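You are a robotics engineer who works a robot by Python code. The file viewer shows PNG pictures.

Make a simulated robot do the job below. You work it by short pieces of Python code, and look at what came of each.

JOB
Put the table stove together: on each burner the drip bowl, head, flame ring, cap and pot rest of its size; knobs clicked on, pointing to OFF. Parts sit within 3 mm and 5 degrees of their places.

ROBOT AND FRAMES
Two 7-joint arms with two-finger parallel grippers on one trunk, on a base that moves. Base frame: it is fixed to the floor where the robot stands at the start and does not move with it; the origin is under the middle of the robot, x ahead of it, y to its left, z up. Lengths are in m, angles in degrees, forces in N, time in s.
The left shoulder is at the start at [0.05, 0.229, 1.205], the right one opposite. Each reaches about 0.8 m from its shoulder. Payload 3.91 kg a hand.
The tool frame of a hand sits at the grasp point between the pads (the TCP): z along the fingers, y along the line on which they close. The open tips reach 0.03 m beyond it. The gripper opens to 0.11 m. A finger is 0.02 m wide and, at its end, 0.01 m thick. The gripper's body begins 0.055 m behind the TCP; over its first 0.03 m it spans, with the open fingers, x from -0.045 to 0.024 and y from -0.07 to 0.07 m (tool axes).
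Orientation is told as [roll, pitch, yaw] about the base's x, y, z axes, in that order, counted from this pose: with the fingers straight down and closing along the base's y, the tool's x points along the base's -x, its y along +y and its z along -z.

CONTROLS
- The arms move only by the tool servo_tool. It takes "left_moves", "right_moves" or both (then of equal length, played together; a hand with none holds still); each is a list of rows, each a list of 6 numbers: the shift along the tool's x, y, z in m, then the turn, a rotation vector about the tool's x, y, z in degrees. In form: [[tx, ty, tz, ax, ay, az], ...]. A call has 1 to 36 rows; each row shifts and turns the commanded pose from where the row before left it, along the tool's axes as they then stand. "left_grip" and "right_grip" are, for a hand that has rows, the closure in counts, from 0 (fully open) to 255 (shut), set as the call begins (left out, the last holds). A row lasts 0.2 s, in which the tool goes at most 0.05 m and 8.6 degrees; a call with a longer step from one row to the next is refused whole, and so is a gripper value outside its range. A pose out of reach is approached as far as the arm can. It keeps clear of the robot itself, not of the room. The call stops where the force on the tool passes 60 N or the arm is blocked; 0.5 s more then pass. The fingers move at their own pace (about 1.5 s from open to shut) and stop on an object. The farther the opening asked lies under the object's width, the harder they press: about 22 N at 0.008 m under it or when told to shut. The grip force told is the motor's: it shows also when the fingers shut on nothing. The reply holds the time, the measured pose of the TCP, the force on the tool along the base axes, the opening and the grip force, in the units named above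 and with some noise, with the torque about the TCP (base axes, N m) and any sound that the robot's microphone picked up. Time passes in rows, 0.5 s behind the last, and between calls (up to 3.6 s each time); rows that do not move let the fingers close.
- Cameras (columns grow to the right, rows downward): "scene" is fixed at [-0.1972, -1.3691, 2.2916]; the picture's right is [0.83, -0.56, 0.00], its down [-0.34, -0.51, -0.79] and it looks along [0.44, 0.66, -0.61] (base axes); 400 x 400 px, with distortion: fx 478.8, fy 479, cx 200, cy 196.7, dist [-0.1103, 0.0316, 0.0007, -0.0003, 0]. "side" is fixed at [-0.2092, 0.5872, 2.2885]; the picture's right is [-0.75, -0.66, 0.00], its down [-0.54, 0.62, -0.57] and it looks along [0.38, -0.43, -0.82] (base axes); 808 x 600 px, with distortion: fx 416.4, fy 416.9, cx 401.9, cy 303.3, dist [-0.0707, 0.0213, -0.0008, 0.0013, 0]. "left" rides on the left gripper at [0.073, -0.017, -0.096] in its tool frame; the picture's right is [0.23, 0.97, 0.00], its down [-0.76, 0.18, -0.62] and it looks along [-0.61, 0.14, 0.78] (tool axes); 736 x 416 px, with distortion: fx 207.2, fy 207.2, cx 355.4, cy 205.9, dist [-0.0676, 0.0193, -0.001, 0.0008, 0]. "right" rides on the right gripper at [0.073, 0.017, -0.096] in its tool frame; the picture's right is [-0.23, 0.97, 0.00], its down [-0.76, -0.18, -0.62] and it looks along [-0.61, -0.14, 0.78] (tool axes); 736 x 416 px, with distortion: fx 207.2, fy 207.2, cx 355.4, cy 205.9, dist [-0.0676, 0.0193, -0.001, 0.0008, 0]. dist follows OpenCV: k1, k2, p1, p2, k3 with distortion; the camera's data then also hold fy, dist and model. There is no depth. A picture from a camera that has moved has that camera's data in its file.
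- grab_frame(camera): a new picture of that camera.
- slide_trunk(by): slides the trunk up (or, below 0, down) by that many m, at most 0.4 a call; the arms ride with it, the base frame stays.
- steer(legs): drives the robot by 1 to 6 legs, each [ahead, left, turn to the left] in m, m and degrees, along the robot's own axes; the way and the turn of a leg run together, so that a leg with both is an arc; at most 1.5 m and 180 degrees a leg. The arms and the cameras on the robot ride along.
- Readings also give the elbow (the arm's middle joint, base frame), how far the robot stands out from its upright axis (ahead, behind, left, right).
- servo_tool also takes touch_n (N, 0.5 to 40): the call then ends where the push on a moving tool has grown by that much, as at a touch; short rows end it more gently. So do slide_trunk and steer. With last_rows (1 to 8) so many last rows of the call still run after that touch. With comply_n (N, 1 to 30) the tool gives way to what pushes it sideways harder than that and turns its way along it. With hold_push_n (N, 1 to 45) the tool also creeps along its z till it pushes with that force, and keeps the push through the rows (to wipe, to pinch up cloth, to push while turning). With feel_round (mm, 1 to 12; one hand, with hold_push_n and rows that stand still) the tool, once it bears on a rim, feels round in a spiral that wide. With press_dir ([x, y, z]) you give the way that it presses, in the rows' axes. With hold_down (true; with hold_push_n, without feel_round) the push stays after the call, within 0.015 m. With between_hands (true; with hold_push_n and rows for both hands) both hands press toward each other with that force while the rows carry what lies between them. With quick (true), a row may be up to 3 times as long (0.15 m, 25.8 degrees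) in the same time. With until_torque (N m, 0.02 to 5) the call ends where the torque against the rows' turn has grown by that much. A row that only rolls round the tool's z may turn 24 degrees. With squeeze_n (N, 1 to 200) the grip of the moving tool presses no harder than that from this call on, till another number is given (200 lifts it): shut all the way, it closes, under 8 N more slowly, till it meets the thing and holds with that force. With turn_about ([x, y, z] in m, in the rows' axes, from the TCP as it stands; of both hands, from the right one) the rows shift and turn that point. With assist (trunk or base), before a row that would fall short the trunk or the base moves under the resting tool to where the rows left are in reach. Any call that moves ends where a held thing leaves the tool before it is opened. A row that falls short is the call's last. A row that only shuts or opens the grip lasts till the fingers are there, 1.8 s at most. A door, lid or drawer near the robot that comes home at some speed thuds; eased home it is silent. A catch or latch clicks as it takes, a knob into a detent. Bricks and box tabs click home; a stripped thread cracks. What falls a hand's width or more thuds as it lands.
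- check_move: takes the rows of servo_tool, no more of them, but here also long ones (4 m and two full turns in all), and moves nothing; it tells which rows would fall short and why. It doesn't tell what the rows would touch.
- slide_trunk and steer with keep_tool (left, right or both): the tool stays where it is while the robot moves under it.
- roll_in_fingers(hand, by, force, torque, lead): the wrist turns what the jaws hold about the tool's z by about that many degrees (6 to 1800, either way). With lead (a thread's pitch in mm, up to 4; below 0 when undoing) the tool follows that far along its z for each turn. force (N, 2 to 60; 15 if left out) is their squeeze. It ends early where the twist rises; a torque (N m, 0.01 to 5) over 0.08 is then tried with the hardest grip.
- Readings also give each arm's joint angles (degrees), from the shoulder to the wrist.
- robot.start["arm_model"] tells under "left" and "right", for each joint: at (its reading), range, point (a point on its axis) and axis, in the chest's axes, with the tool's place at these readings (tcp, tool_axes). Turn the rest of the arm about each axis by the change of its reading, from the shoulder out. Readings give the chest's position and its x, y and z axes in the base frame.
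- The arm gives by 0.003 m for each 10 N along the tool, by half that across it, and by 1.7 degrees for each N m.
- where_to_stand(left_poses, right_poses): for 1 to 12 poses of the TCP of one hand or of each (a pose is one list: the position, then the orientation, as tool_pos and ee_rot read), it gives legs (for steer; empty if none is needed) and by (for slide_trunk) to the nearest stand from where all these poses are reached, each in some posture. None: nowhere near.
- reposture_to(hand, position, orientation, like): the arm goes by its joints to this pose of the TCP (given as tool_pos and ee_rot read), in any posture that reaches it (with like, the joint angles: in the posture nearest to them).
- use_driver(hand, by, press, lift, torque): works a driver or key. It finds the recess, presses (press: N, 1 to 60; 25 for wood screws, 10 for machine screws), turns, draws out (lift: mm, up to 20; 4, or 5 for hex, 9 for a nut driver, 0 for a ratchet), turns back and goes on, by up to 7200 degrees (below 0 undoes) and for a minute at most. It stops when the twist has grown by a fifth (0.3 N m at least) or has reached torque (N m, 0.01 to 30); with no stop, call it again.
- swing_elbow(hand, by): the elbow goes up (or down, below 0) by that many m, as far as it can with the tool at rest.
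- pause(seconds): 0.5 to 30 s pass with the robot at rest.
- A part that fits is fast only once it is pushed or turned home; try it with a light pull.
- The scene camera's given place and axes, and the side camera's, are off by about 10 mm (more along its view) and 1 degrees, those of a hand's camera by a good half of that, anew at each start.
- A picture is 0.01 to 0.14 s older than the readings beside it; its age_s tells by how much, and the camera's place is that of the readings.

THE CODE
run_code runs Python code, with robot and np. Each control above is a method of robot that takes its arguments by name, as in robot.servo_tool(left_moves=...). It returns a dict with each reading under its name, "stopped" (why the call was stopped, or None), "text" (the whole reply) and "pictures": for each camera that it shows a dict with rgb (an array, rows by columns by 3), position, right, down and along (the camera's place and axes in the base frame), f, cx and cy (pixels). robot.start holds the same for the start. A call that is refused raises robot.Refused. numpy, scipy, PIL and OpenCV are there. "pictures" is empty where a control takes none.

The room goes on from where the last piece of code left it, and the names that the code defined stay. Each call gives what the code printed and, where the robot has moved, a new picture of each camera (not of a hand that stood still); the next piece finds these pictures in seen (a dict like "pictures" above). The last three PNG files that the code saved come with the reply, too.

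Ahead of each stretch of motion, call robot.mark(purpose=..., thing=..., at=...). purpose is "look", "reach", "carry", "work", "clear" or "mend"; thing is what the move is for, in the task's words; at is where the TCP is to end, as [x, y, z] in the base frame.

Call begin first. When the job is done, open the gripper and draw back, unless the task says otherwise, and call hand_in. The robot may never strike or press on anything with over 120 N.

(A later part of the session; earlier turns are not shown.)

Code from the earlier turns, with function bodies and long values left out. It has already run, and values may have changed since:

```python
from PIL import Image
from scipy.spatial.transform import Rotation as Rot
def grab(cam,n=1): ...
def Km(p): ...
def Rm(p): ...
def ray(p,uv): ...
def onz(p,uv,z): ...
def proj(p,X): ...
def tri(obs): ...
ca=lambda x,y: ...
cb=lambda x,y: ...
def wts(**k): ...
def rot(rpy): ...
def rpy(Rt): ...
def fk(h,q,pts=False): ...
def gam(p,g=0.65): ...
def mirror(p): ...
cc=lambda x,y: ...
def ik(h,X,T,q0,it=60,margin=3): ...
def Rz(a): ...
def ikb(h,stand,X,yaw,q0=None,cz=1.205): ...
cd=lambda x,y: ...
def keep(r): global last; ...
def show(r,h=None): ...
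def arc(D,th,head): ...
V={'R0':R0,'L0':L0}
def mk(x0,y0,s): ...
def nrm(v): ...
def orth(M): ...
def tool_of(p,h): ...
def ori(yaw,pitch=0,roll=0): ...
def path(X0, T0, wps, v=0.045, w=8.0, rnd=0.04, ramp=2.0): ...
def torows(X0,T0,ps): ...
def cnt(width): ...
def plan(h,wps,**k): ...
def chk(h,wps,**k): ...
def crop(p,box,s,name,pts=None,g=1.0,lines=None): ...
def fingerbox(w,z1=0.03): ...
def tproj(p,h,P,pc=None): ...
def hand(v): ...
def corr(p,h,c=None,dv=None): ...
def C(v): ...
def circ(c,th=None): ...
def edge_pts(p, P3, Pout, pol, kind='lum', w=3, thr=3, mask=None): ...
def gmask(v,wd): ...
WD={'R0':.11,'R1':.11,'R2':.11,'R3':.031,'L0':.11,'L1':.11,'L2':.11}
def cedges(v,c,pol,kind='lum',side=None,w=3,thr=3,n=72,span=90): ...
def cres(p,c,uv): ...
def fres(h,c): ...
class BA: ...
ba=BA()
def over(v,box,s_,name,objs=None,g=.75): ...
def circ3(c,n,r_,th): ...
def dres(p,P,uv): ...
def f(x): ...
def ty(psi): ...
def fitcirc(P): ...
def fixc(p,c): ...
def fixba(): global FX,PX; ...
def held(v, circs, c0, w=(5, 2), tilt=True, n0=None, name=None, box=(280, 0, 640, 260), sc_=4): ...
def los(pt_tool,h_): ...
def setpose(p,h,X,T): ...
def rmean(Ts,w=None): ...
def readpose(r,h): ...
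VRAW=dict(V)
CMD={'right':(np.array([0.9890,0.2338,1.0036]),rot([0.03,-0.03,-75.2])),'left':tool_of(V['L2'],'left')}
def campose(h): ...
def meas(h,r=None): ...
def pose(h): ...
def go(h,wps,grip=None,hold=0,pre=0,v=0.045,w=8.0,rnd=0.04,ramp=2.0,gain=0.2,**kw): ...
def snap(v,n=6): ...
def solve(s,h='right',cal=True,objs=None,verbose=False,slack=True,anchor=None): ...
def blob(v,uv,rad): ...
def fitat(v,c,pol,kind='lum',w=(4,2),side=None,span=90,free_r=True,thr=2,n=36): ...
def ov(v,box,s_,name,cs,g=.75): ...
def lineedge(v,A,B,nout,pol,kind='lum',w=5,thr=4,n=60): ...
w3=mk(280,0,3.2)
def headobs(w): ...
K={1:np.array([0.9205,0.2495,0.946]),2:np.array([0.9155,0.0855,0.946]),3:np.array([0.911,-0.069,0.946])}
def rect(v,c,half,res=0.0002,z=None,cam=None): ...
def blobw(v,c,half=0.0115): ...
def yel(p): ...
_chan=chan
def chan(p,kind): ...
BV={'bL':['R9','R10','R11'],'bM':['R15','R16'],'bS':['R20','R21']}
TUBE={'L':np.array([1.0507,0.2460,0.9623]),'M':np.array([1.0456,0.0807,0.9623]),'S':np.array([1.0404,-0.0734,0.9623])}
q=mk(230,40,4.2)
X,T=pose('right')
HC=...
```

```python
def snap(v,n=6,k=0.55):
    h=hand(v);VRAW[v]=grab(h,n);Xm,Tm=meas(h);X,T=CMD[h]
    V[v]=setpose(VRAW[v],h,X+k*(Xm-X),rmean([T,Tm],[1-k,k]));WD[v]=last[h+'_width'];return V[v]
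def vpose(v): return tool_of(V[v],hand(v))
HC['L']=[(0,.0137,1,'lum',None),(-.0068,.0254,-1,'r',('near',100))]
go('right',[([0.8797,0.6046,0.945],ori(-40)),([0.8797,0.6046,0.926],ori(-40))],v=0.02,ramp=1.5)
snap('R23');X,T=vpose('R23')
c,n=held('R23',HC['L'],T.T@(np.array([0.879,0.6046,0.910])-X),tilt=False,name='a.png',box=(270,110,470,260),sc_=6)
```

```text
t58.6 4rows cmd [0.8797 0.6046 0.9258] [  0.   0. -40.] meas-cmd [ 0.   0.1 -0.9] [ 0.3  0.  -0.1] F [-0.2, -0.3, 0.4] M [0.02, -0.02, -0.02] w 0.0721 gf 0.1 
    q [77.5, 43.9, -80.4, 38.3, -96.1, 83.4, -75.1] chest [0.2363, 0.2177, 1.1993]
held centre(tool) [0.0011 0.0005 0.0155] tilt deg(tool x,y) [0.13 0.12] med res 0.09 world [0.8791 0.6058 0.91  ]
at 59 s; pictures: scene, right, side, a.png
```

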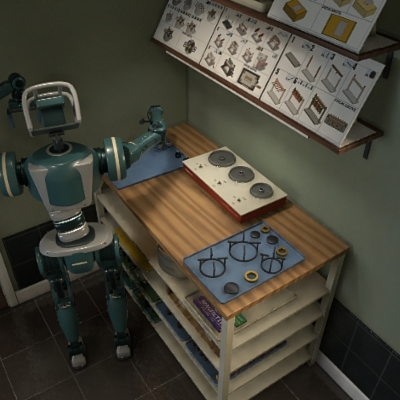

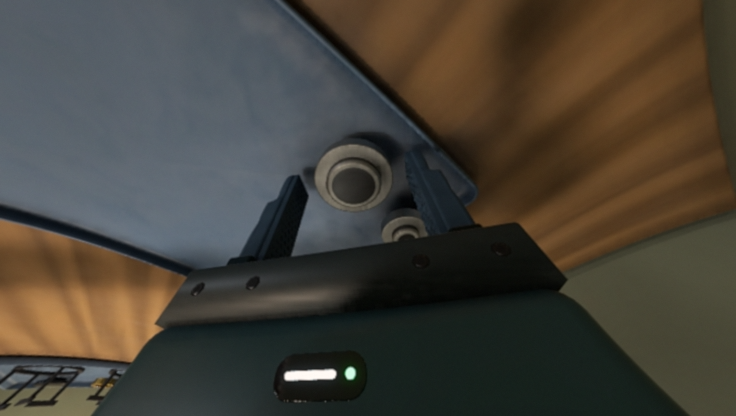

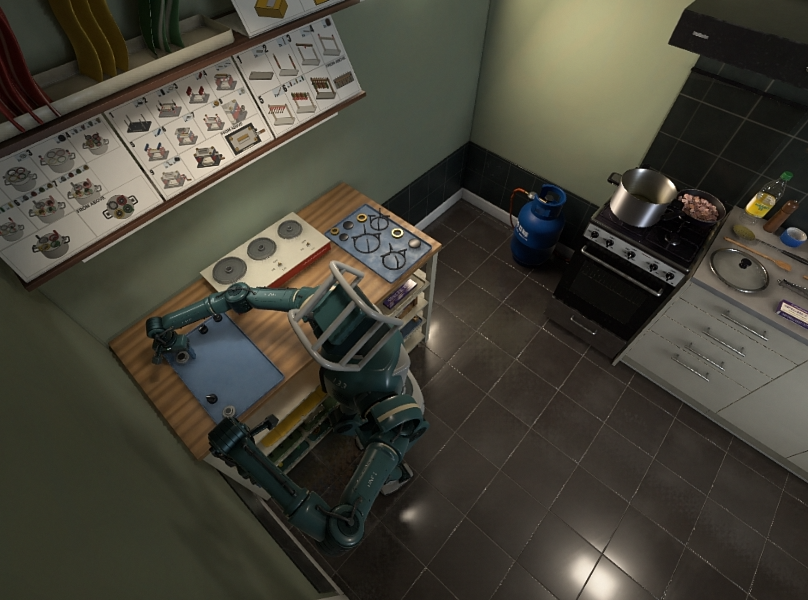

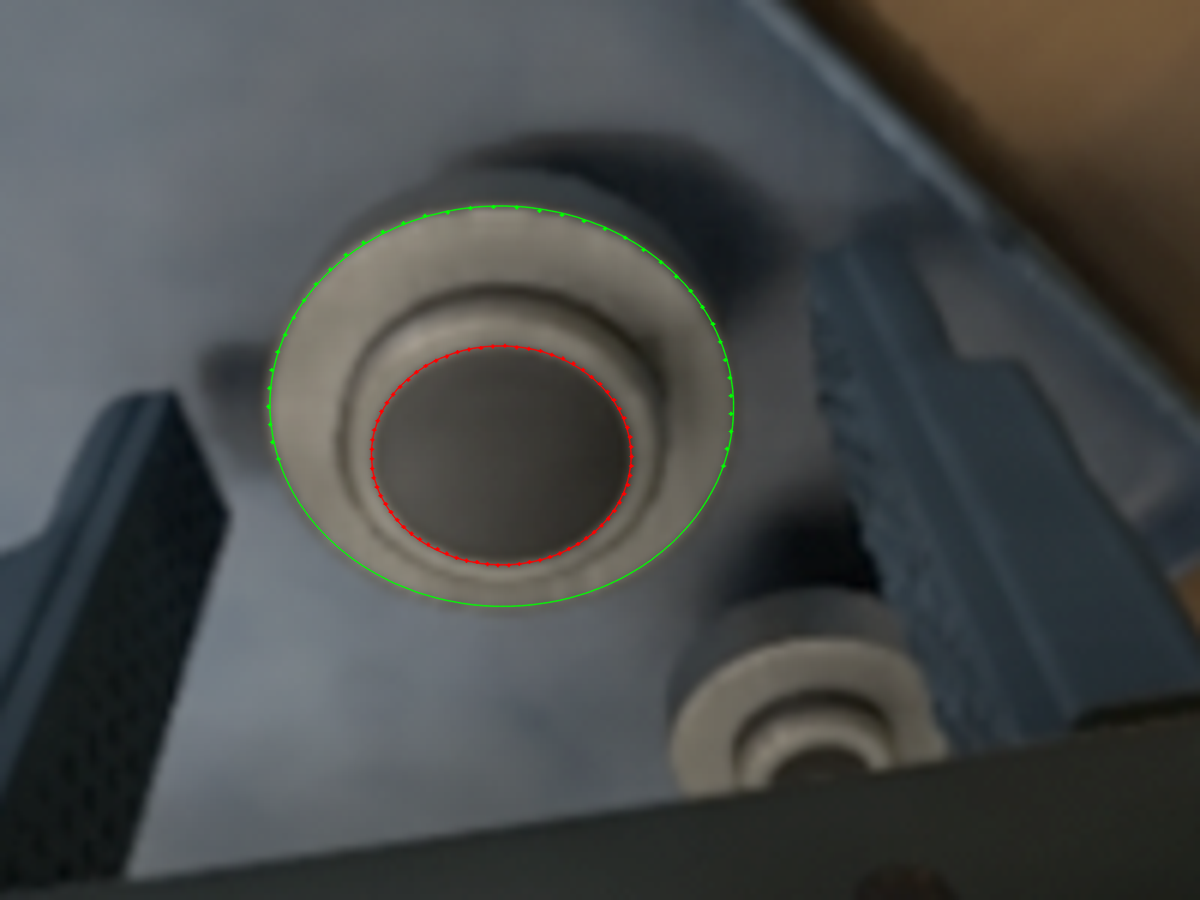

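```python
robot.mark(purpose='carry',thing='large burner head',at=[1.0507,0.246,0.994])
go('right',[],grip=255,hold=1)
X,T=pose('right');Tt=ori(-40);g=TUBE['L'][:2]-(Tt@[c[0],0,c[2]])[:2]
go('right',[(X+[-0.005,-0.005,0.09],T),([0.99,0.36,1.05],None),([*g,1.05],Tt),([*g,1.014],Tt)],rnd=0.05)
snap('R24')
hh,nh=held('R24',HC['L'],c,tilt=True,name='a.png',box=(150,0,550,280),sc_=3.6)
```

```text
t59.8 1rows cmd [0.8797 0.6046 0.9258] [  0.   0. -40.] meas-cmd [ 0.4 -0.2 -0.7] [0.3 0.  0.1] F [0.3, -0.9, 0.7] M [-0.02, 0.0, 0.02] w 0.0508 gf 21.7 
    q [77.5, 43.9, -80.4, 38.3, -96.1, 83.4, -75.3] chest [0.2362, 0.2177, 1.1993]
t63.0 14rows cmd [1.0517 0.2454 1.0142] [ -0.  -0. -40.] meas-cmd [0.5 0.9 0.8] [-0.2  0.   0.1] F [-0.4, 0.5, -1.2] M [0.0, 0.03, -0.01] w 0.0508 gf 21.7 
    q [77.5, 85.3, -75.8, 41.1, -92.2, 90.4, -113.6] chest [0.2367, 0.2164, 1.2091]
held centre(tool) [ 0.0014 -0.0002  0.0137] tilt deg(tool x,y) [-0.05  0.05] med res 0.06 world [1.0507 0.2465 1.0008]
at 63 s; pictures: scene, right, side, a.png
```

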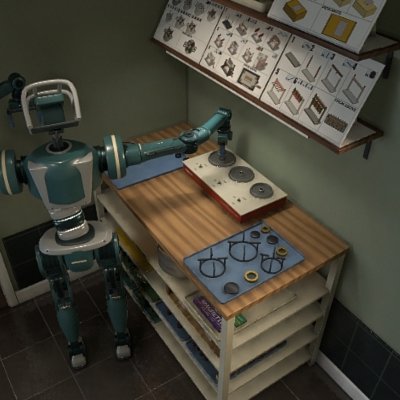

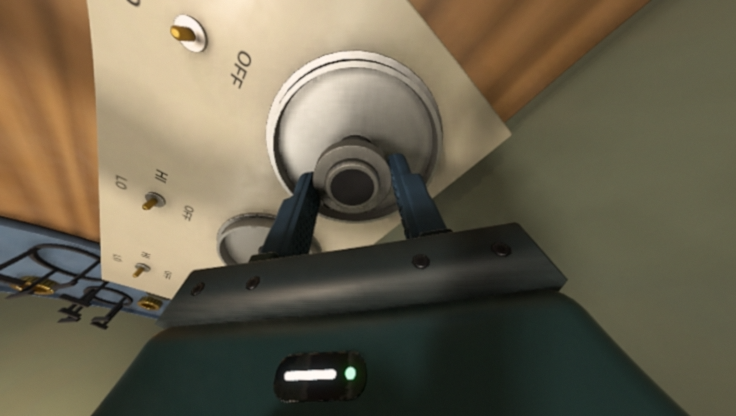

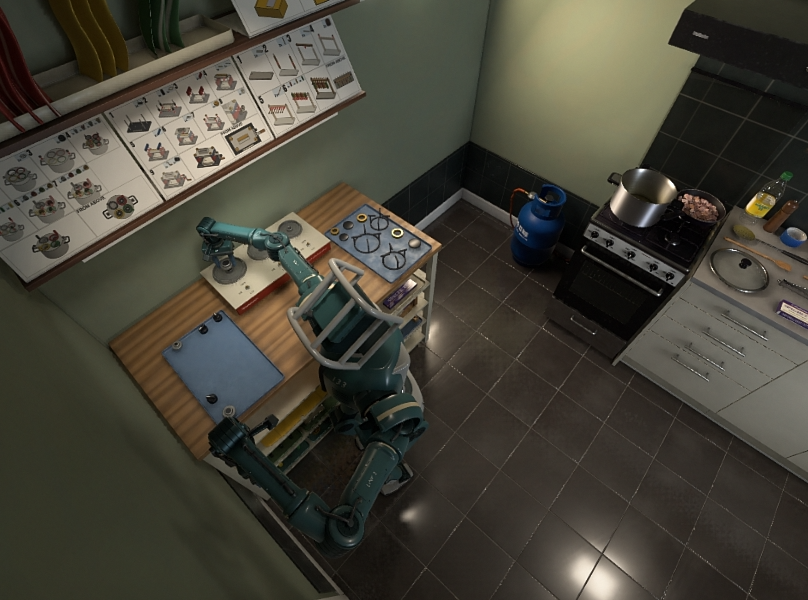

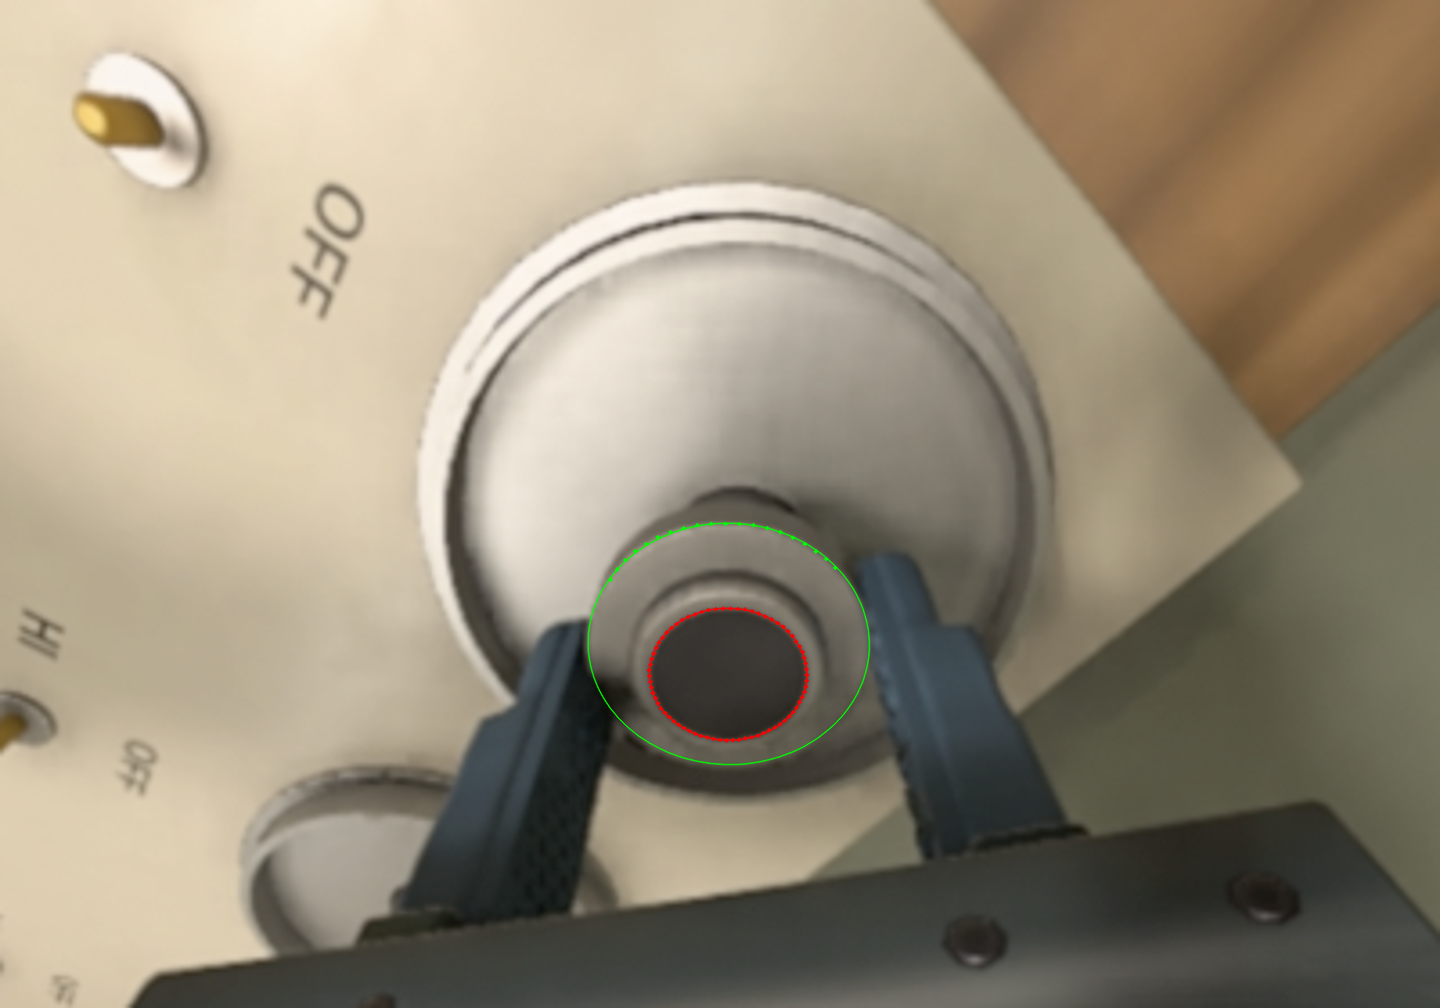

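```python
TXT=[n+str(k) for n in('HI','LO','OFF') for k in K]
STOVE=['bL','bM','bS','stBL']+TXT
def addtext(v,skip=()):
    p=C(v);m=gmask(v,WD[v]);got=[]
    for nm in TXT:
        if nm in skip:continue
        c=ba.p(nm);half=0.0135 if 'OFF' in nm else 0.0115
        cs=c+np.array([[a,b,0] for a in(-.007,0,.007) for b in(-half,0,half)])
        d=(cs-p['position'])@Rm(p)
        if (d[:,2]<0.03).any() or (np.hypot(d[:,0],d[:,1])/d[:,2]>2.1).any():continue
        u=proj(p,cs)
        if (u<1).any() or (u[:,0]>734).any() or (u[:,1]>414).any() or m[u[:,1].astype(int),u[:,0].astype(int)].any():continue
        if np.linalg.norm(c-p['position'])>0.33:continue
        uv=blobw(v,c,half);e=uv-proj(p,c)
        if np.linalg.norm(e)<5: ba.po=[a for a in ba.po if not(a[0]==v and a[1]==nm)]+[(v,nm,uv)];got.append((nm,e.round(1).tolist()))
    print(got)
def truepose(v):
    X,T=vpose(v);d=ba.D[v];return X+d[:3],Rot.from_rotvec(d[3:]).as_matrix()@T
addtext('R24')
q=mk(150,0,3.6);ba.po.append(('R24','stBL',np.array(q(1303,486))))
for o in('bL','bM','bS'): ba.prior[o+'.top.z']=(0.9623,0.0002)
ba.solve(objs=STOVE,cal=False,verbose=False)
X,T=truepose('R24');print('head',X+T@hh,'tube',ba.c('bL','top'))
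# the bowl's rim and hole as a second check
r1_=fitat('R24',[*TUBE['L'][:2],0.9622,0.062],1,side='far',span=110,w=(2,2),n=120,free_r=False)
r2_=fitat('R24',[*TUBE['L'][:2],0.9500,0.0168],1,side='near',span=35,w=(2,2),n=120,free_r=False)
r3_=fitat('R11',[*TUBE['L'][:2],0.9622,0.062],1,side='far',span=110,w=(2,2),n=120,free_r=False)
ov('R24',(250,30,460,240),5,'a.png',[r1_,r2_])
```

```text
[('HI2', [1.9, -0.5]), ('LO2', [1.9, 0.8]), ('OFF1', [2.0, 1.2]), ('OFF2', [1.5, 0.5])]
{'R1': [-0.0, 0.1, -0.0], 'R10': [0.8, 0.9, -0.0], 'R11': [0.0, -0.3, 0.3], 'R14': [0.2, -0.5, 1.7], 'R15': [0.4, 0.3, -0.2], 'R16': [-0.5, 0.2, -0.5], 'R19': [-0.9, -0.3, 1.1], 'R2': [0.0, -0.3, 0.1], 'R20': [-0.0, -0.1, -0.7], 'R21': [1.0, 0.5, -0.1], 'R24': [-1.2, -0.1, 0.2], 'R7': [0.1, 0.2, 0.0], 'R8': [-0.1, -1.1, -0.1], 'R9': [-0.2, 0.4, -0.2]}
HI1 x=0.9217(0.4) y=0.2838(0.4) z=0.9456(0.5)
HI2 x=0.9166(0.6) y=0.1185(0.5) z=0.9453(0.8)
HI3 x=0.9116(0.8) y=-0.0357(0.5) z=0.9460(0.7)
LO1 x=0.8891(0.5) y=0.2503(0.4) z=0.9461(0.5)
LO2 x=0.8842(0.6) y=0.0850(0.6) z=0.9461(0.6)
LO3 x=0.8789(1.0) y=-0.0691(0.7) z=0.9460(0.7)
OFF1 x=0.9521(0.4) y=0.2494(0.4) z=0.9460(0.7)
OFF2 x=0.9472(0.5) y=0.0840(0.6) z=0.9461(0.6)
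OFF3 x=0.9416(0.8) y=-0.0701(0.7) z=0.9460(0.7)
bL x=1.0507(0.3) y=0.2461(0.4) top.z=0.9623(0.2) top.r=0.0119(0.1)
bM x=1.0459(0.5) y=0.0806(0.5) top.z=0.9623(0.2) top.r=0.0104(0.1)
bS x=1.0403(0.5) y=-0.0733(0.5) top.z=0.9623(0.2) top.r=0.0086(0.1)
stBL x=1.1432(1.4) y=0.3372(0.4) z=0.9460(1.2)
head [1.04950514 0.24640088 1.00104297] tube [1.05071797 0.24611428 0.9623097  0.01188447]
circle [1.0526 0.2458 0.9622 0.062 ] 37 med res 0.23
circle [1.0524 0.2468 0.95   0.0168] 23 med res 0.07
circle [1.0522 0.2469 0.9622 0.062 ] 46 med res 0.46
at 63 s; pictures: a.png
```

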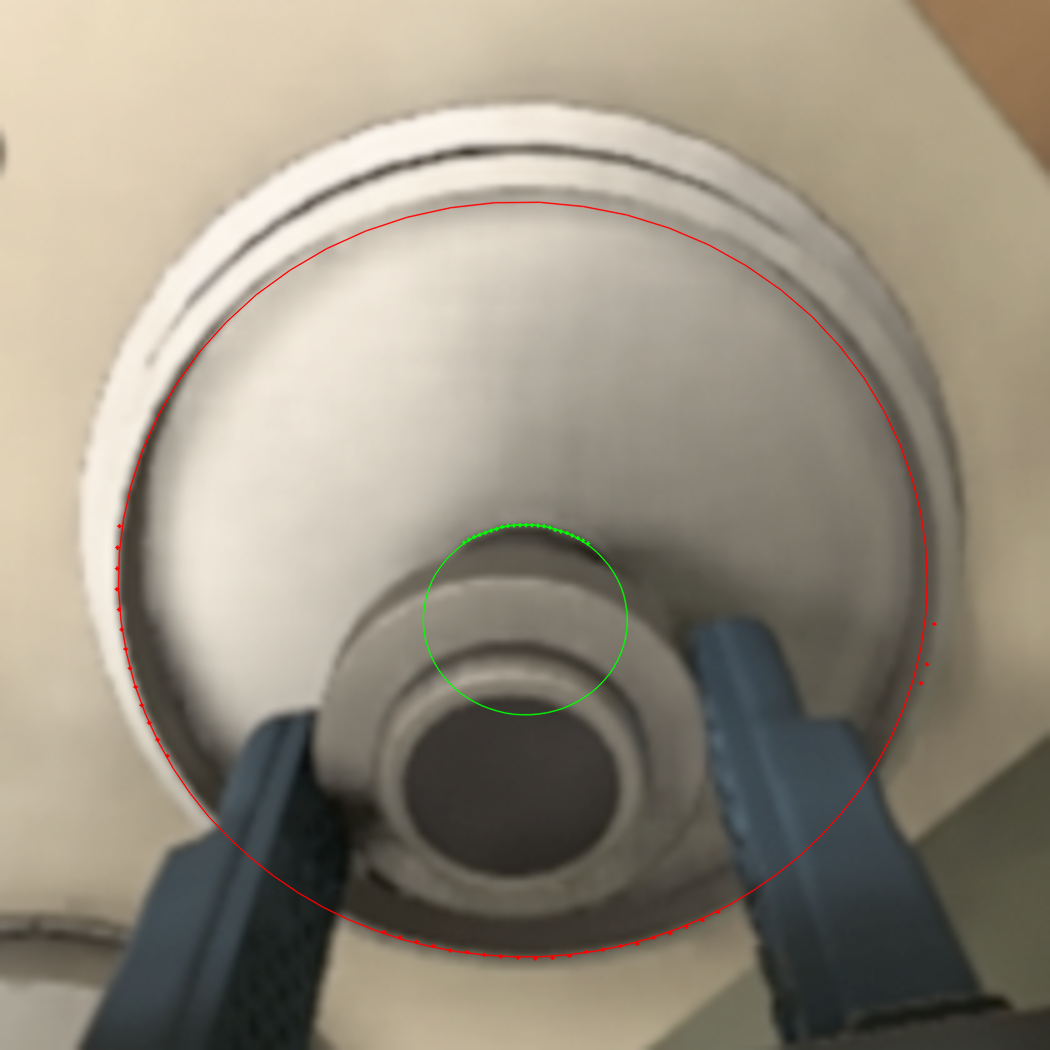

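```python
X,T=pose('right');g=X[:2]+[0.0013,-0.0001]
go('right',[([*g,1.009],T),([*g,0.987],T)],v=0.004,ramp=0,rnd=0.002,touch_n=3)
snap('R25');h2,n2=held('R25',HC['L'],hh,tilt=True,name='a.png',box=(150,0,550,280),sc_=3.6)
```

```text
t64.6 7rows cmd [1.053  0.2453 1.0002] [ -0.  -0. -40.] meas-cmd [ 0.7  1.  -0. ] [-0.2  0.1  0. ] F [-2.3, -1.4, -1.3] M [-0.05, 0.06, 0.04] w 0.0508 gf 21.8 
    q [75.3, 84.4, -76.5, 39.5, -90.2, 88.3, -114.3] chest [0.2365, 0.2165, 1.209]
    ["stopped in row 5 (right hand): the force on the tool changed by as much as was asked; the commanded pose now lies on the row's line, as far along as the tool got"]
held centre(tool) [ 0.0014 -0.0002  0.0137] tilt deg(tool x,y) [-0.03  0.06] med res 0.07 world [1.0521 0.2466 0.9864]
at 65 s; pictures: scene, right, side, a.png
```

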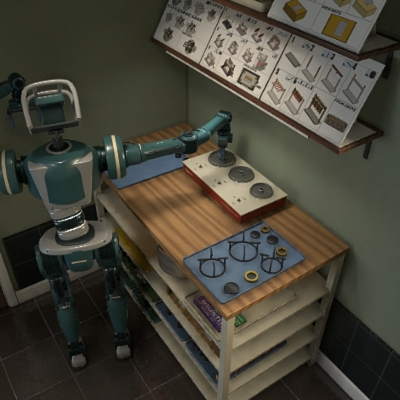

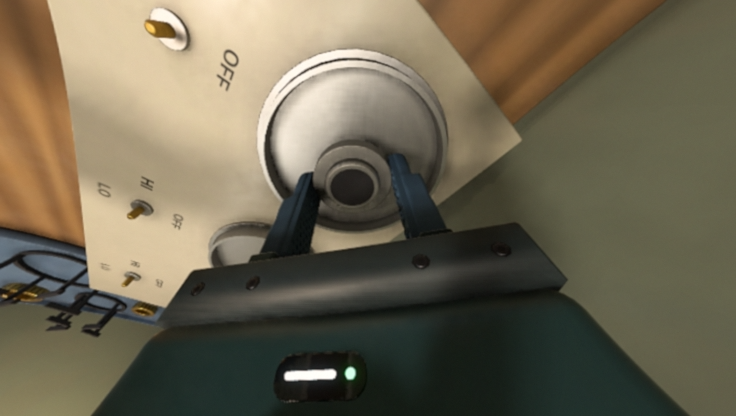

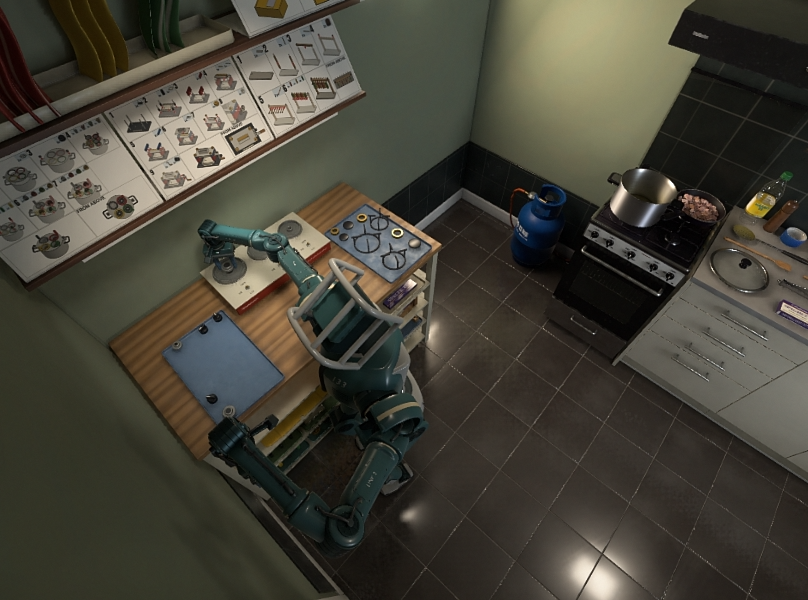

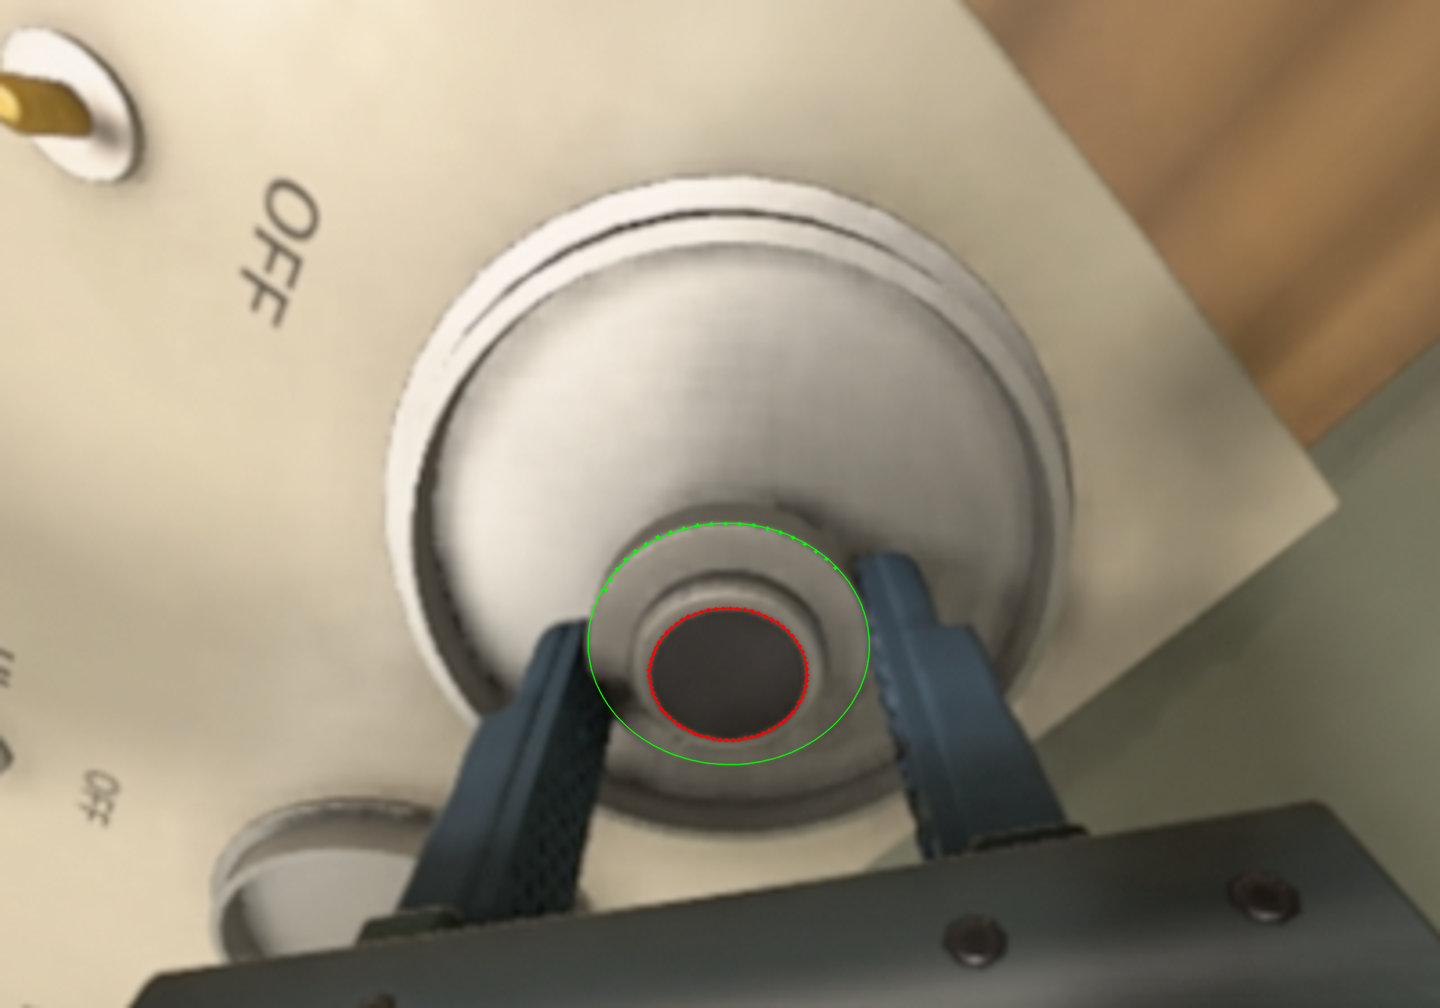

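```python
addtext('R25');ba.solve(objs=STOVE,cal=False)
Xv,Tv=truepose('R25');print('head',Xv+Tv@hh,'tube',ba.c('bL','top'))
X,T=pose('right');g=X[:2]+[-0.0006,-0.0004]
go('right',[([*g,0.998],T),([*g,0.987],T)],v=0.003,ramp=0,rnd=0.002,touch_n=6)
snap('R26');h2,n2=held('R26',HC['L'],hh,tilt=True)
```

```text
[('HI2', [0.9, -0.1]), ('LO2', [1.0, 0.9]), ('OFF1', [1.5, 0.9]), ('OFF2', [0.8, 1.0])]
{'R1': [-0.0, 0.1, -0.0], 'R10': [0.8, 0.9, -0.0], 'R11': [0.1, -0.3, 0.3], 'R14': [0.3, -0.5, 1.7], 'R15': [0.5, 0.3, -0.2], 'R16': [-0.4, 0.2, -0.4], 'R19': [-0.9, -0.3, 1.1], 'R2': [0.0, -0.3, 0.1], 'R20': [-0.0, -0.1, -0.7], 'R21': [1.0, 0.5, -0.1], 'R24': [-1.0, -0.1, 0.3], 'R25': [-0.7, -0.0, -0.1], 'R7': [0.1, 0.2, 0.0], 'R8': [0.0, -1.1, -0.1], 'R9': [-0.1, 0.4, -0.2]}
HI1 x=0.9218(0.4) y=0.2839(0.4) z=0.9456(0.6)
HI2 x=0.9164(0.5) y=0.1183(0.5) z=0.9449(0.7)
HI3 x=0.9116(0.8) y=-0.0357(0.5) z=0.9460(0.7)
LO1 x=0.8892(0.5) y=0.2503(0.4) z=0.9461(0.5)
LO2 x=0.8844(0.6) y=0.0849(0.6) z=0.9462(0.6)
LO3 x=0.8789(1.0) y=-0.0691(0.7) z=0.9460(0.7)
OFF1 x=0.9522(0.4) y=0.2494(0.4) z=0.9459(0.7)
OFF2 x=0.9474(0.4) y=0.0840(0.6) z=0.9463(0.6)
OFF3 x=0.9416(0.8) y=-0.0701(0.7) z=0.9460(0.7)
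bL x=1.0508(0.3) y=0.2461(0.3) top.z=0.9623(0.2) top.r=0.0119(0.1)
bM x=1.0460(0.5) y=0.0805(0.5) top.z=0.9623(0.2) top.r=0.0104(0.1)
bS x=1.0403(0.5) y=-0.0733(0.5) top.z=0.9623(0.2) top.r=0.0086(0.1)
stBL x=1.1433(1.4) y=0.3372(0.4) z=0.9460(1.2)
head [1.05140831 0.24658437 0.98636984] tube [1.05080703 0.24614421 0.96230644 0.01188382]
t66.2 5rows cmd [1.0524 0.2449 0.9936] [ -0.  -0. -40.] meas-cmd [ 0.6  1.8 -0. ] [ 0.2 -0.2  0.1] F [0.3, -0.6, -0.3] M [0.02, 0.01, -0.01] w 0.0508 gf 22.2 
    q [73.7, 84.9, -76.9, 40.3, -88.6, 86.6, -114.0] chest [0.2365, 0.2165, 1.209]
    ["stopped in row 5 (right hand): the force on the tool changed by as much as was asked; the commanded pose now lies on the row's line, as far along as the tool got"]
held centre(tool) [ 0.0013 -0.0002  0.0138] tilt deg(tool x,y) [-0.24  0.15] med res 0.05 world [1.0516 0.2466 0.9798]
at 66 s; pictures: scene, right, side
```

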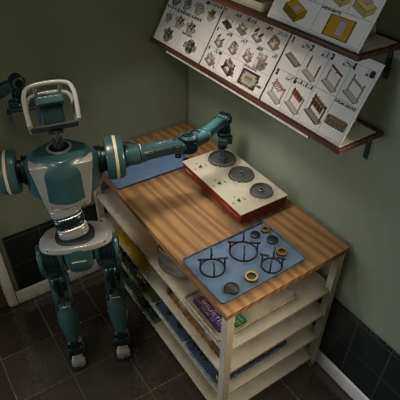

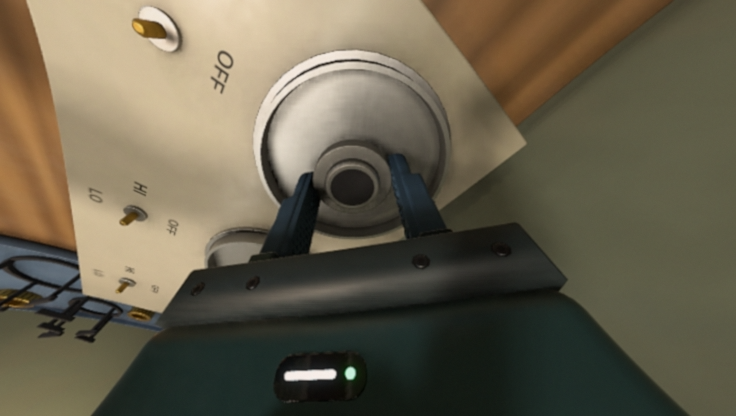

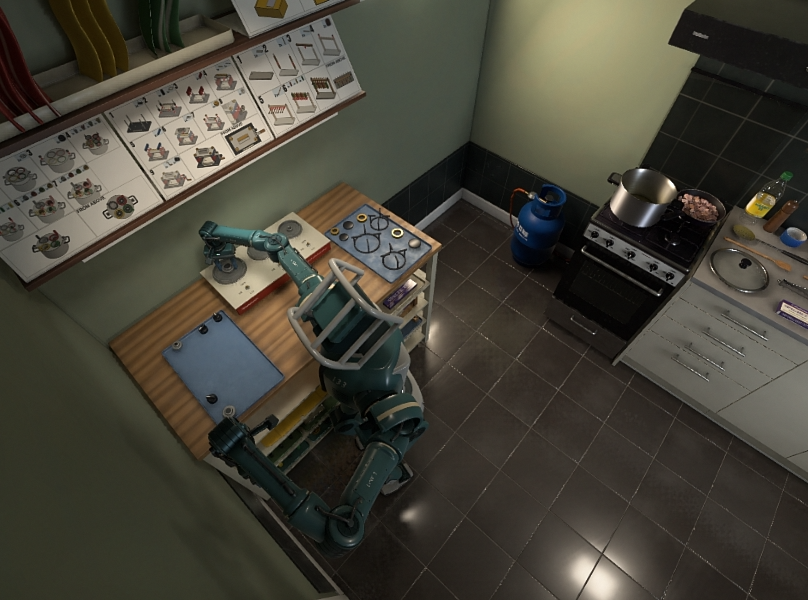

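```python
X,T=pose('right')
robot.mark(purpose='clear',thing='large burner head',at=list(X+[0,0,0.055]))
go('right',[(X+[0,0,0.055],T)],grip=cnt(0.066),pre=2,ramp=1.5)
snap('R27')
robot.mark(purpose='reach',thing='medium burner head',at=[0.571,0.6095,0.925])
go('right',[([0.60,0.585,1.03],ori(-40)),([0.571,0.6095,0.96],ori(-40))],rnd=0.08)
snap('R28');X,T=vpose('R28')
HC['M']=[(0,.0101,1,'lum',None),(-.0066,.0219,-1,'r',('near',100))]
c,n=held('R28',HC['M'],T.T@(np.array([0.571,0.6095,0.9105])-X),tilt=False,name='b.png',box=(230,40,560,260),sc_=4)
X,T=vpose('R27');c27,n=held('R27',HC['L'],T.T@(np.array([*TUBE['L'][:2],0.9798])-X),tilt=True,name='a.png',box=(150,0,550,280),sc_=3.6)
```

```text
t67.8 5rows cmd [1.0526 0.2449 1.0486] [ -0.  -0. -40.] meas-cmd [ 0.9  0.1 -0.3] [-0.2 -0.  -0. ] F [0.5, 0.2, 0.7] M [0.01, 0.01, -0.02] w 0.0657 gf 0.1 
    q [82.2, 84.4, -71.3, 39.5, -99.1, 96.4, -114.7] chest [0.2368, 0.2166, 1.2091]
t71.7 17rows cmd [0.5703 0.6093 0.96  ] [ -0.  -0. -40.] meas-cmd [-3.5 -0.8  0. ] [-0.2 -0.   0.1] F [-0.9, -0.5, -0.7] M [0.03, 0.0, -0.03] w 0.0657 gf 0.2 
    q [75.4, 41.0, -80.6, 96.7, -100.8, 91.2, -14.6] chest [0.2359, 0.2164, 1.2075]
held centre(tool) [0.0006 0.0013 0.0481] tilt deg(tool x,y) [-0.09 -0.11] med res 0.08 world [0.5691 0.6103 0.9119]
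held centre(tool) [0.0024 0.0008 0.0682] tilt deg(tool x,y) [-0.53 -0.53] med res 0.04 world [1.0517 0.247  0.9802]
at 72 s; pictures: scene, right, side, b.png, a.png
```

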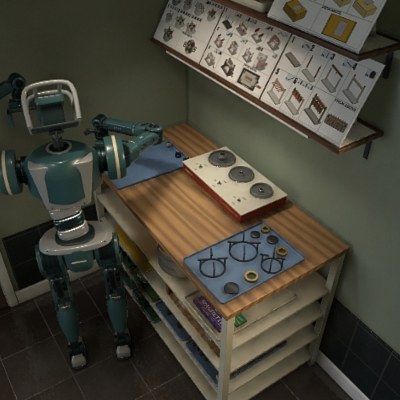

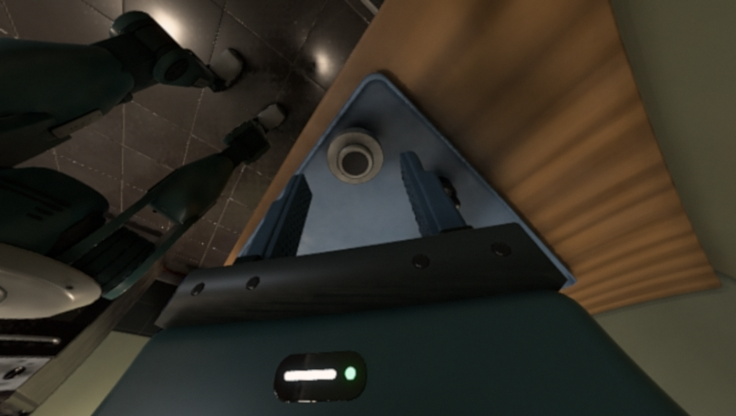

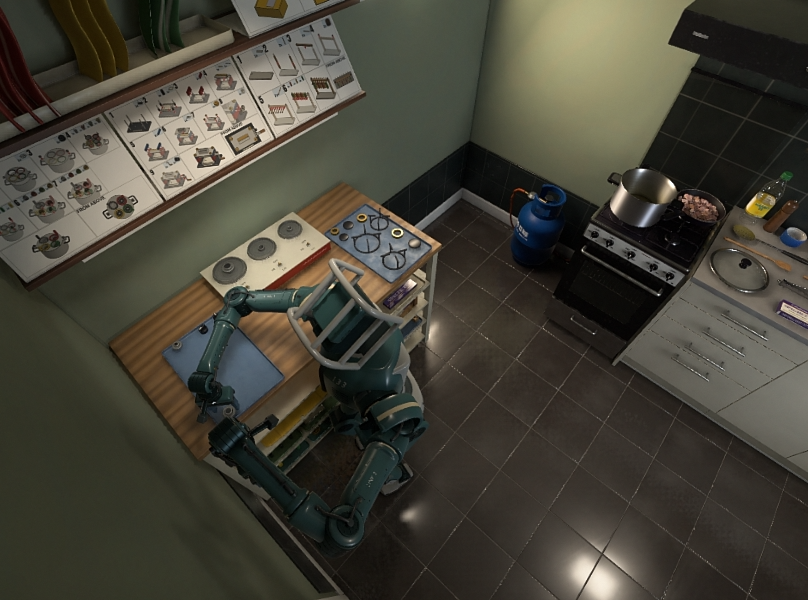

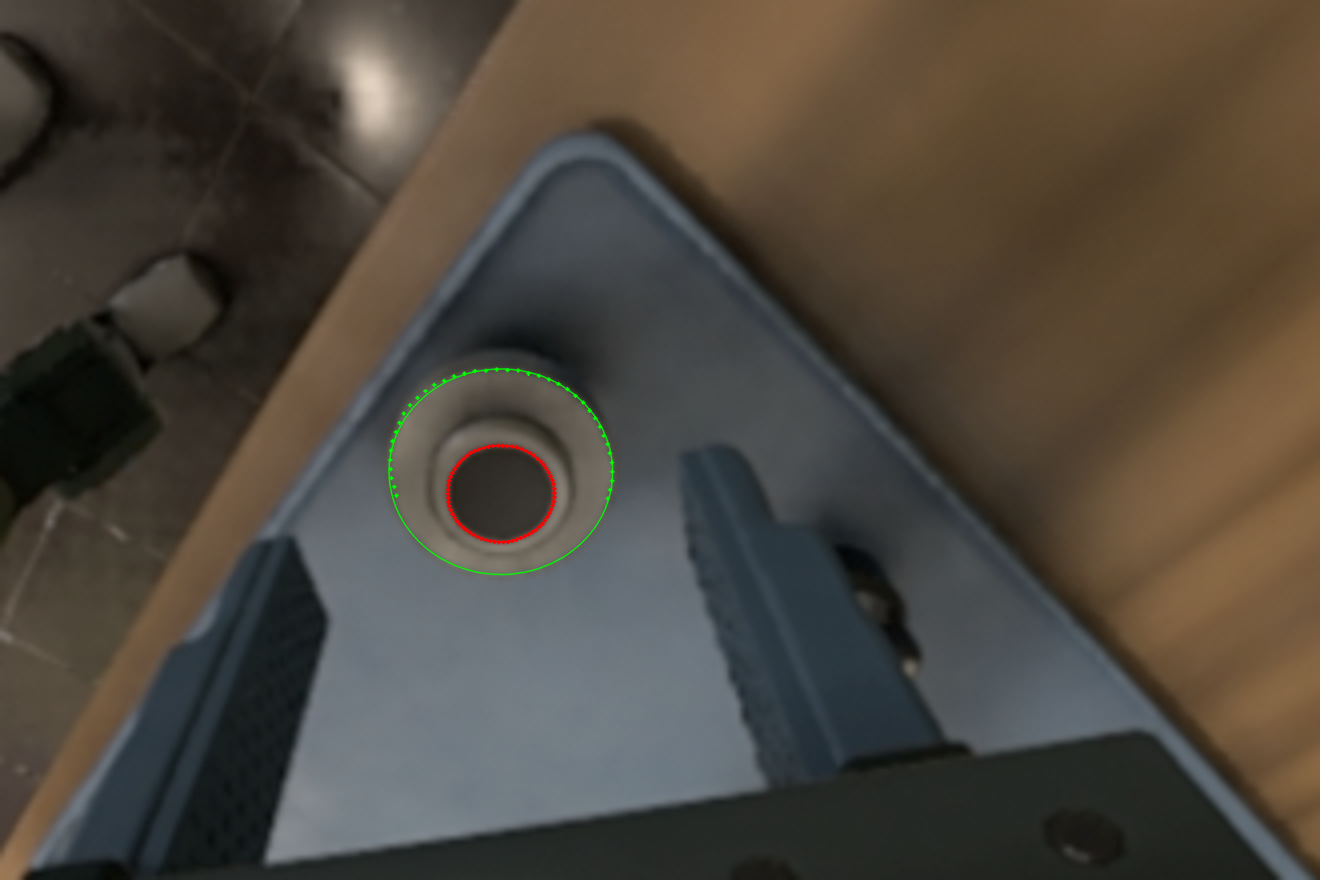

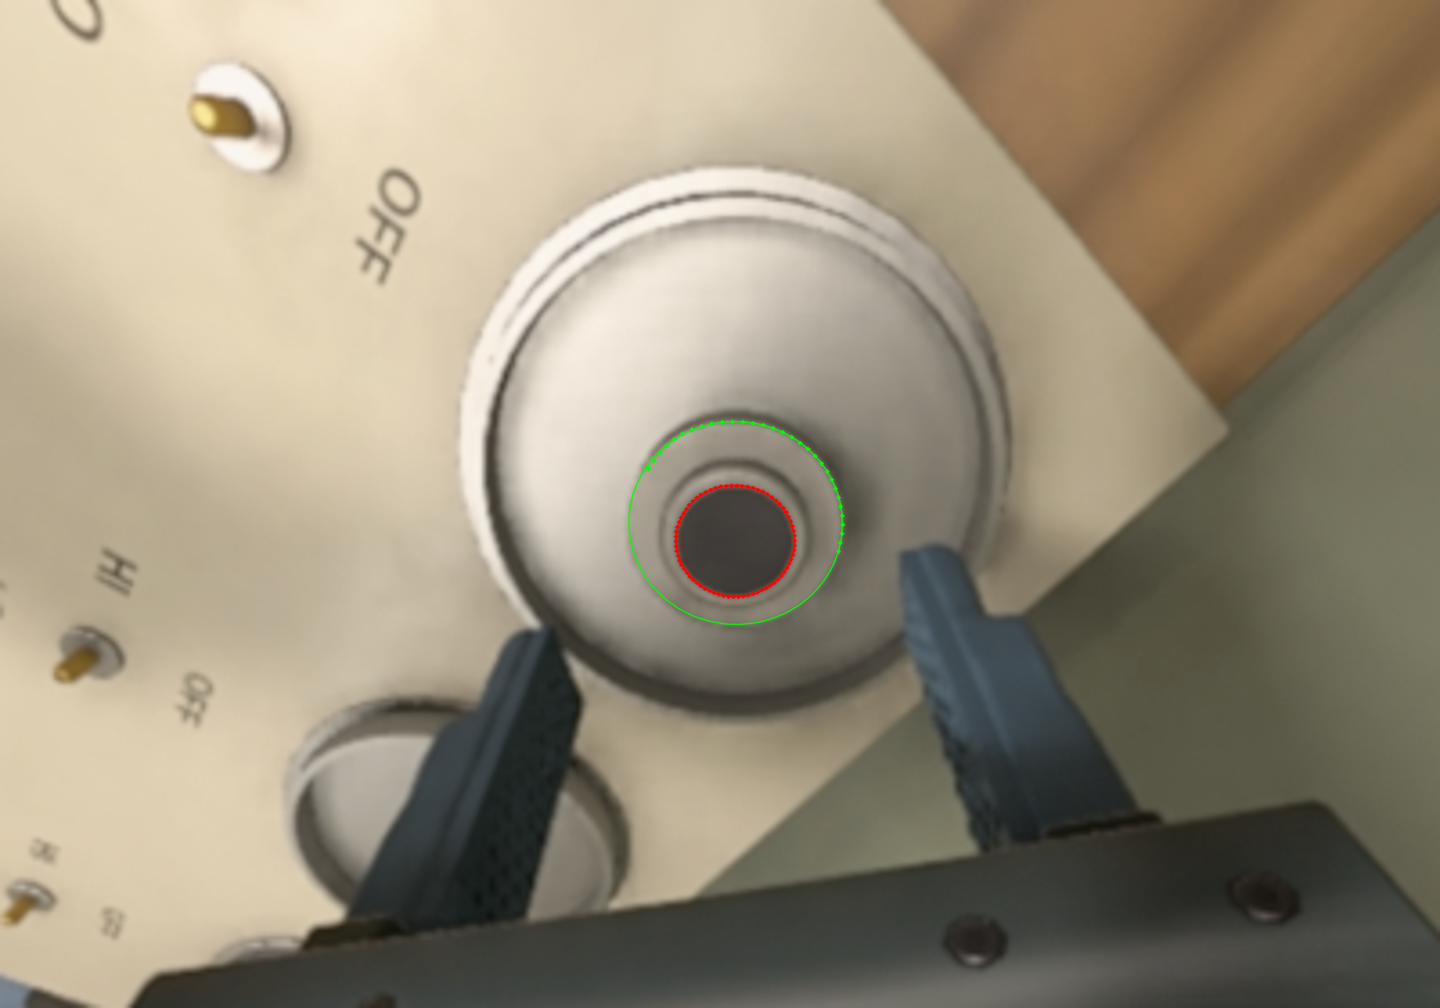

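```python
X,T=pose('right');g=X+T@[0.0,0.0010,0.0330]
go('right',[(g,T)],v=0.02,ramp=1.5)
snap('R29');X,T=vpose('R29')
c,n=held('R29',HC['M'],[0,0,0.016],tilt=False,name='a.png',box=(270,110,470,260),sc_=5)
if np.linalg.norm(c[:2])<0.003 and 0.011<c[2]<0.019:
    robot.mark(purpose='carry',thing='medium burner head',at=[1.046,0.0805,0.995])
    go('right',[],grip=255,hold=1)
    X,T=pose('right');Tt=ori(-55);g=ba.c('bM','top')[:2]-(Tt@[c[0],0,c[2]])[:2]
    go('right',[(X+[0.005,-0.01,0.10],T),([0.90,0.2,1.055],ori(-50)),([*g,1.05],Tt),([*g,1.014],Tt)],rnd=0.05)
    snap('R30')
    hh,nh=held('R30',HC['M'],c,tilt=True,name='b.png',box=(150,0,550,280),sc_=3.6)
    addtext('R30');ba.solve(objs=STOVE,cal=False)
    Xv,Tv=truepose('R30');print('head',Xv+Tv@hh,'tube',ba.c('bM','top'))
```

```text
t72.6 3rows cmd [0.5707 0.6102 0.9268] [ -0.1  -0.1 -40. ] meas-cmd [-1.2  0.7 -1.2] [-0.2  0.   0.1] F [0.3, 0.5, -0.1] M [-0.01, -0.02, 0.0] w 0.0657 gf 0.1 
    q [72.3, 40.5, -82.1, 94.6, -103.5, 87.6, -15.7] chest [0.2359, 0.2164, 1.2075]
held centre(tool) [ 0.0008 -0.0005  0.0148] tilt deg(tool x,y) [-0.11 -0.15] med res 0.11 world [0.5693 0.6106 0.9114]
t73.9 1rows cmd [0.5707 0.6102 0.9268] [ -0.1  -0.1 -40. ] meas-cmd [-0.7  0.5 -1.2] [-0.1 -0.   0.1] F [0.2, 0.3, -0.2] M [-0.01, -0.01, -0.02] w 0.0434 gf 21.7 
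    q [72.3, 40.5, -82.1, 94.6, -103.5, 87.6, -15.7] chest [0.2359, 0.2164, 1.2075]
t78.7 21rows cmd [1.0466 0.0799 1.0138] [  0.    0.  -54.9] meas-cmd [ 0.7  0.3 -1. ] [ 0.2 -0.1  0.4] F [0.0, -0.3, -0.7] M [0.01, 0.01, 0.03] w 0.0434 gf 21.9 
    q [76.7, 101.0, -85.7, 39.4, -81.4, 86.2, -116.3] chest [0.2363, 0.217, 1.2085]
held centre(tool) [ 0.0015 -0.0001  0.0134] tilt deg(tool x,y) [-0.43 -0.36] med res 0.07 world [1.046  0.0813 1.    ]
[('HI3', [1.1, -0.0]), ('LO2', [1.1, -0.8]), ('LO3', [0.9, 1.1]), ('OFF2', [1.2, -0.6]), ('OFF3', [1.2, -0.7])]
{'R1': [0.0, 0.1, -0.0], 'R10': [0.9, 0.9, -0.1], 'R11': [0.1, -0.3, 0.3], 'R14': [0.3, -0.3, 1.6], 'R15': [0.5, 0.5, -0.3], 'R16': [-0.4, 0.3, -0.6], 'R19': [-0.6, -0.4, 1.0], 'R2': [0.0, -0.3, 0.1], 'R20': [0.2, -0.2, -0.7], 'R21': [1.2, 0.4, -0.2], 'R24': [-1.0, -0.1, 0.2], 'R25': [-0.7, 0.0, -0.1], 'R30': [-0.6, -0.4, 0.2], 'R7': [0.1, 0.2, 0.0], 'R8': [0.0, -1.1, -0.1], 'R9': [-0.1, 0.5, -0.2]}
HI1 x=0.9218(0.4) y=0.2839(0.4) z=0.9456(0.6)
HI2 x=0.9165(0.5) y=0.1186(0.5) z=0.9450(0.7)
HI3 x=0.9120(0.6) y=-0.0357(0.5) z=0.9461(0.6)
LO1 x=0.8892(0.4) y=0.2503(0.4) z=0.9461(0.5)
LO2 x=0.8846(0.6) y=0.0853(0.5) z=0.9463(0.6)
LO3 x=0.8796(0.9) y=-0.0690(0.7) z=0.9465(0.9)
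OFF1 x=0.9523(0.4) y=0.2494(0.4) z=0.9459(0.7)
OFF2 x=0.9475(0.4) y=0.0843(0.5) z=0.9463(0.6)
OFF3 x=0.9419(0.6) y=-0.0701(0.7) z=0.9457(0.7)
bL x=1.0508(0.3) y=0.2462(0.3) top.z=0.9623(0.2) top.r=0.0119(0.1)
bM x=1.0460(0.4) y=0.0807(0.4) top.z=0.9623(0.2) top.r=0.0104(0.1)
bS x=1.0406(0.5) y=-0.0733(0.5) top.z=0.9623(0.2) top.r=0.0086(0.1)
stBL x=1.1433(1.4) y=0.3372(0.4) z=0.9460(1.2)
head [1.04541691 0.08094409 1.00017614] tube [1.04602311 0.08072127 0.96230711 0.01035531]
at 79 s; pictures: scene, right, side, a.png, b.png
```

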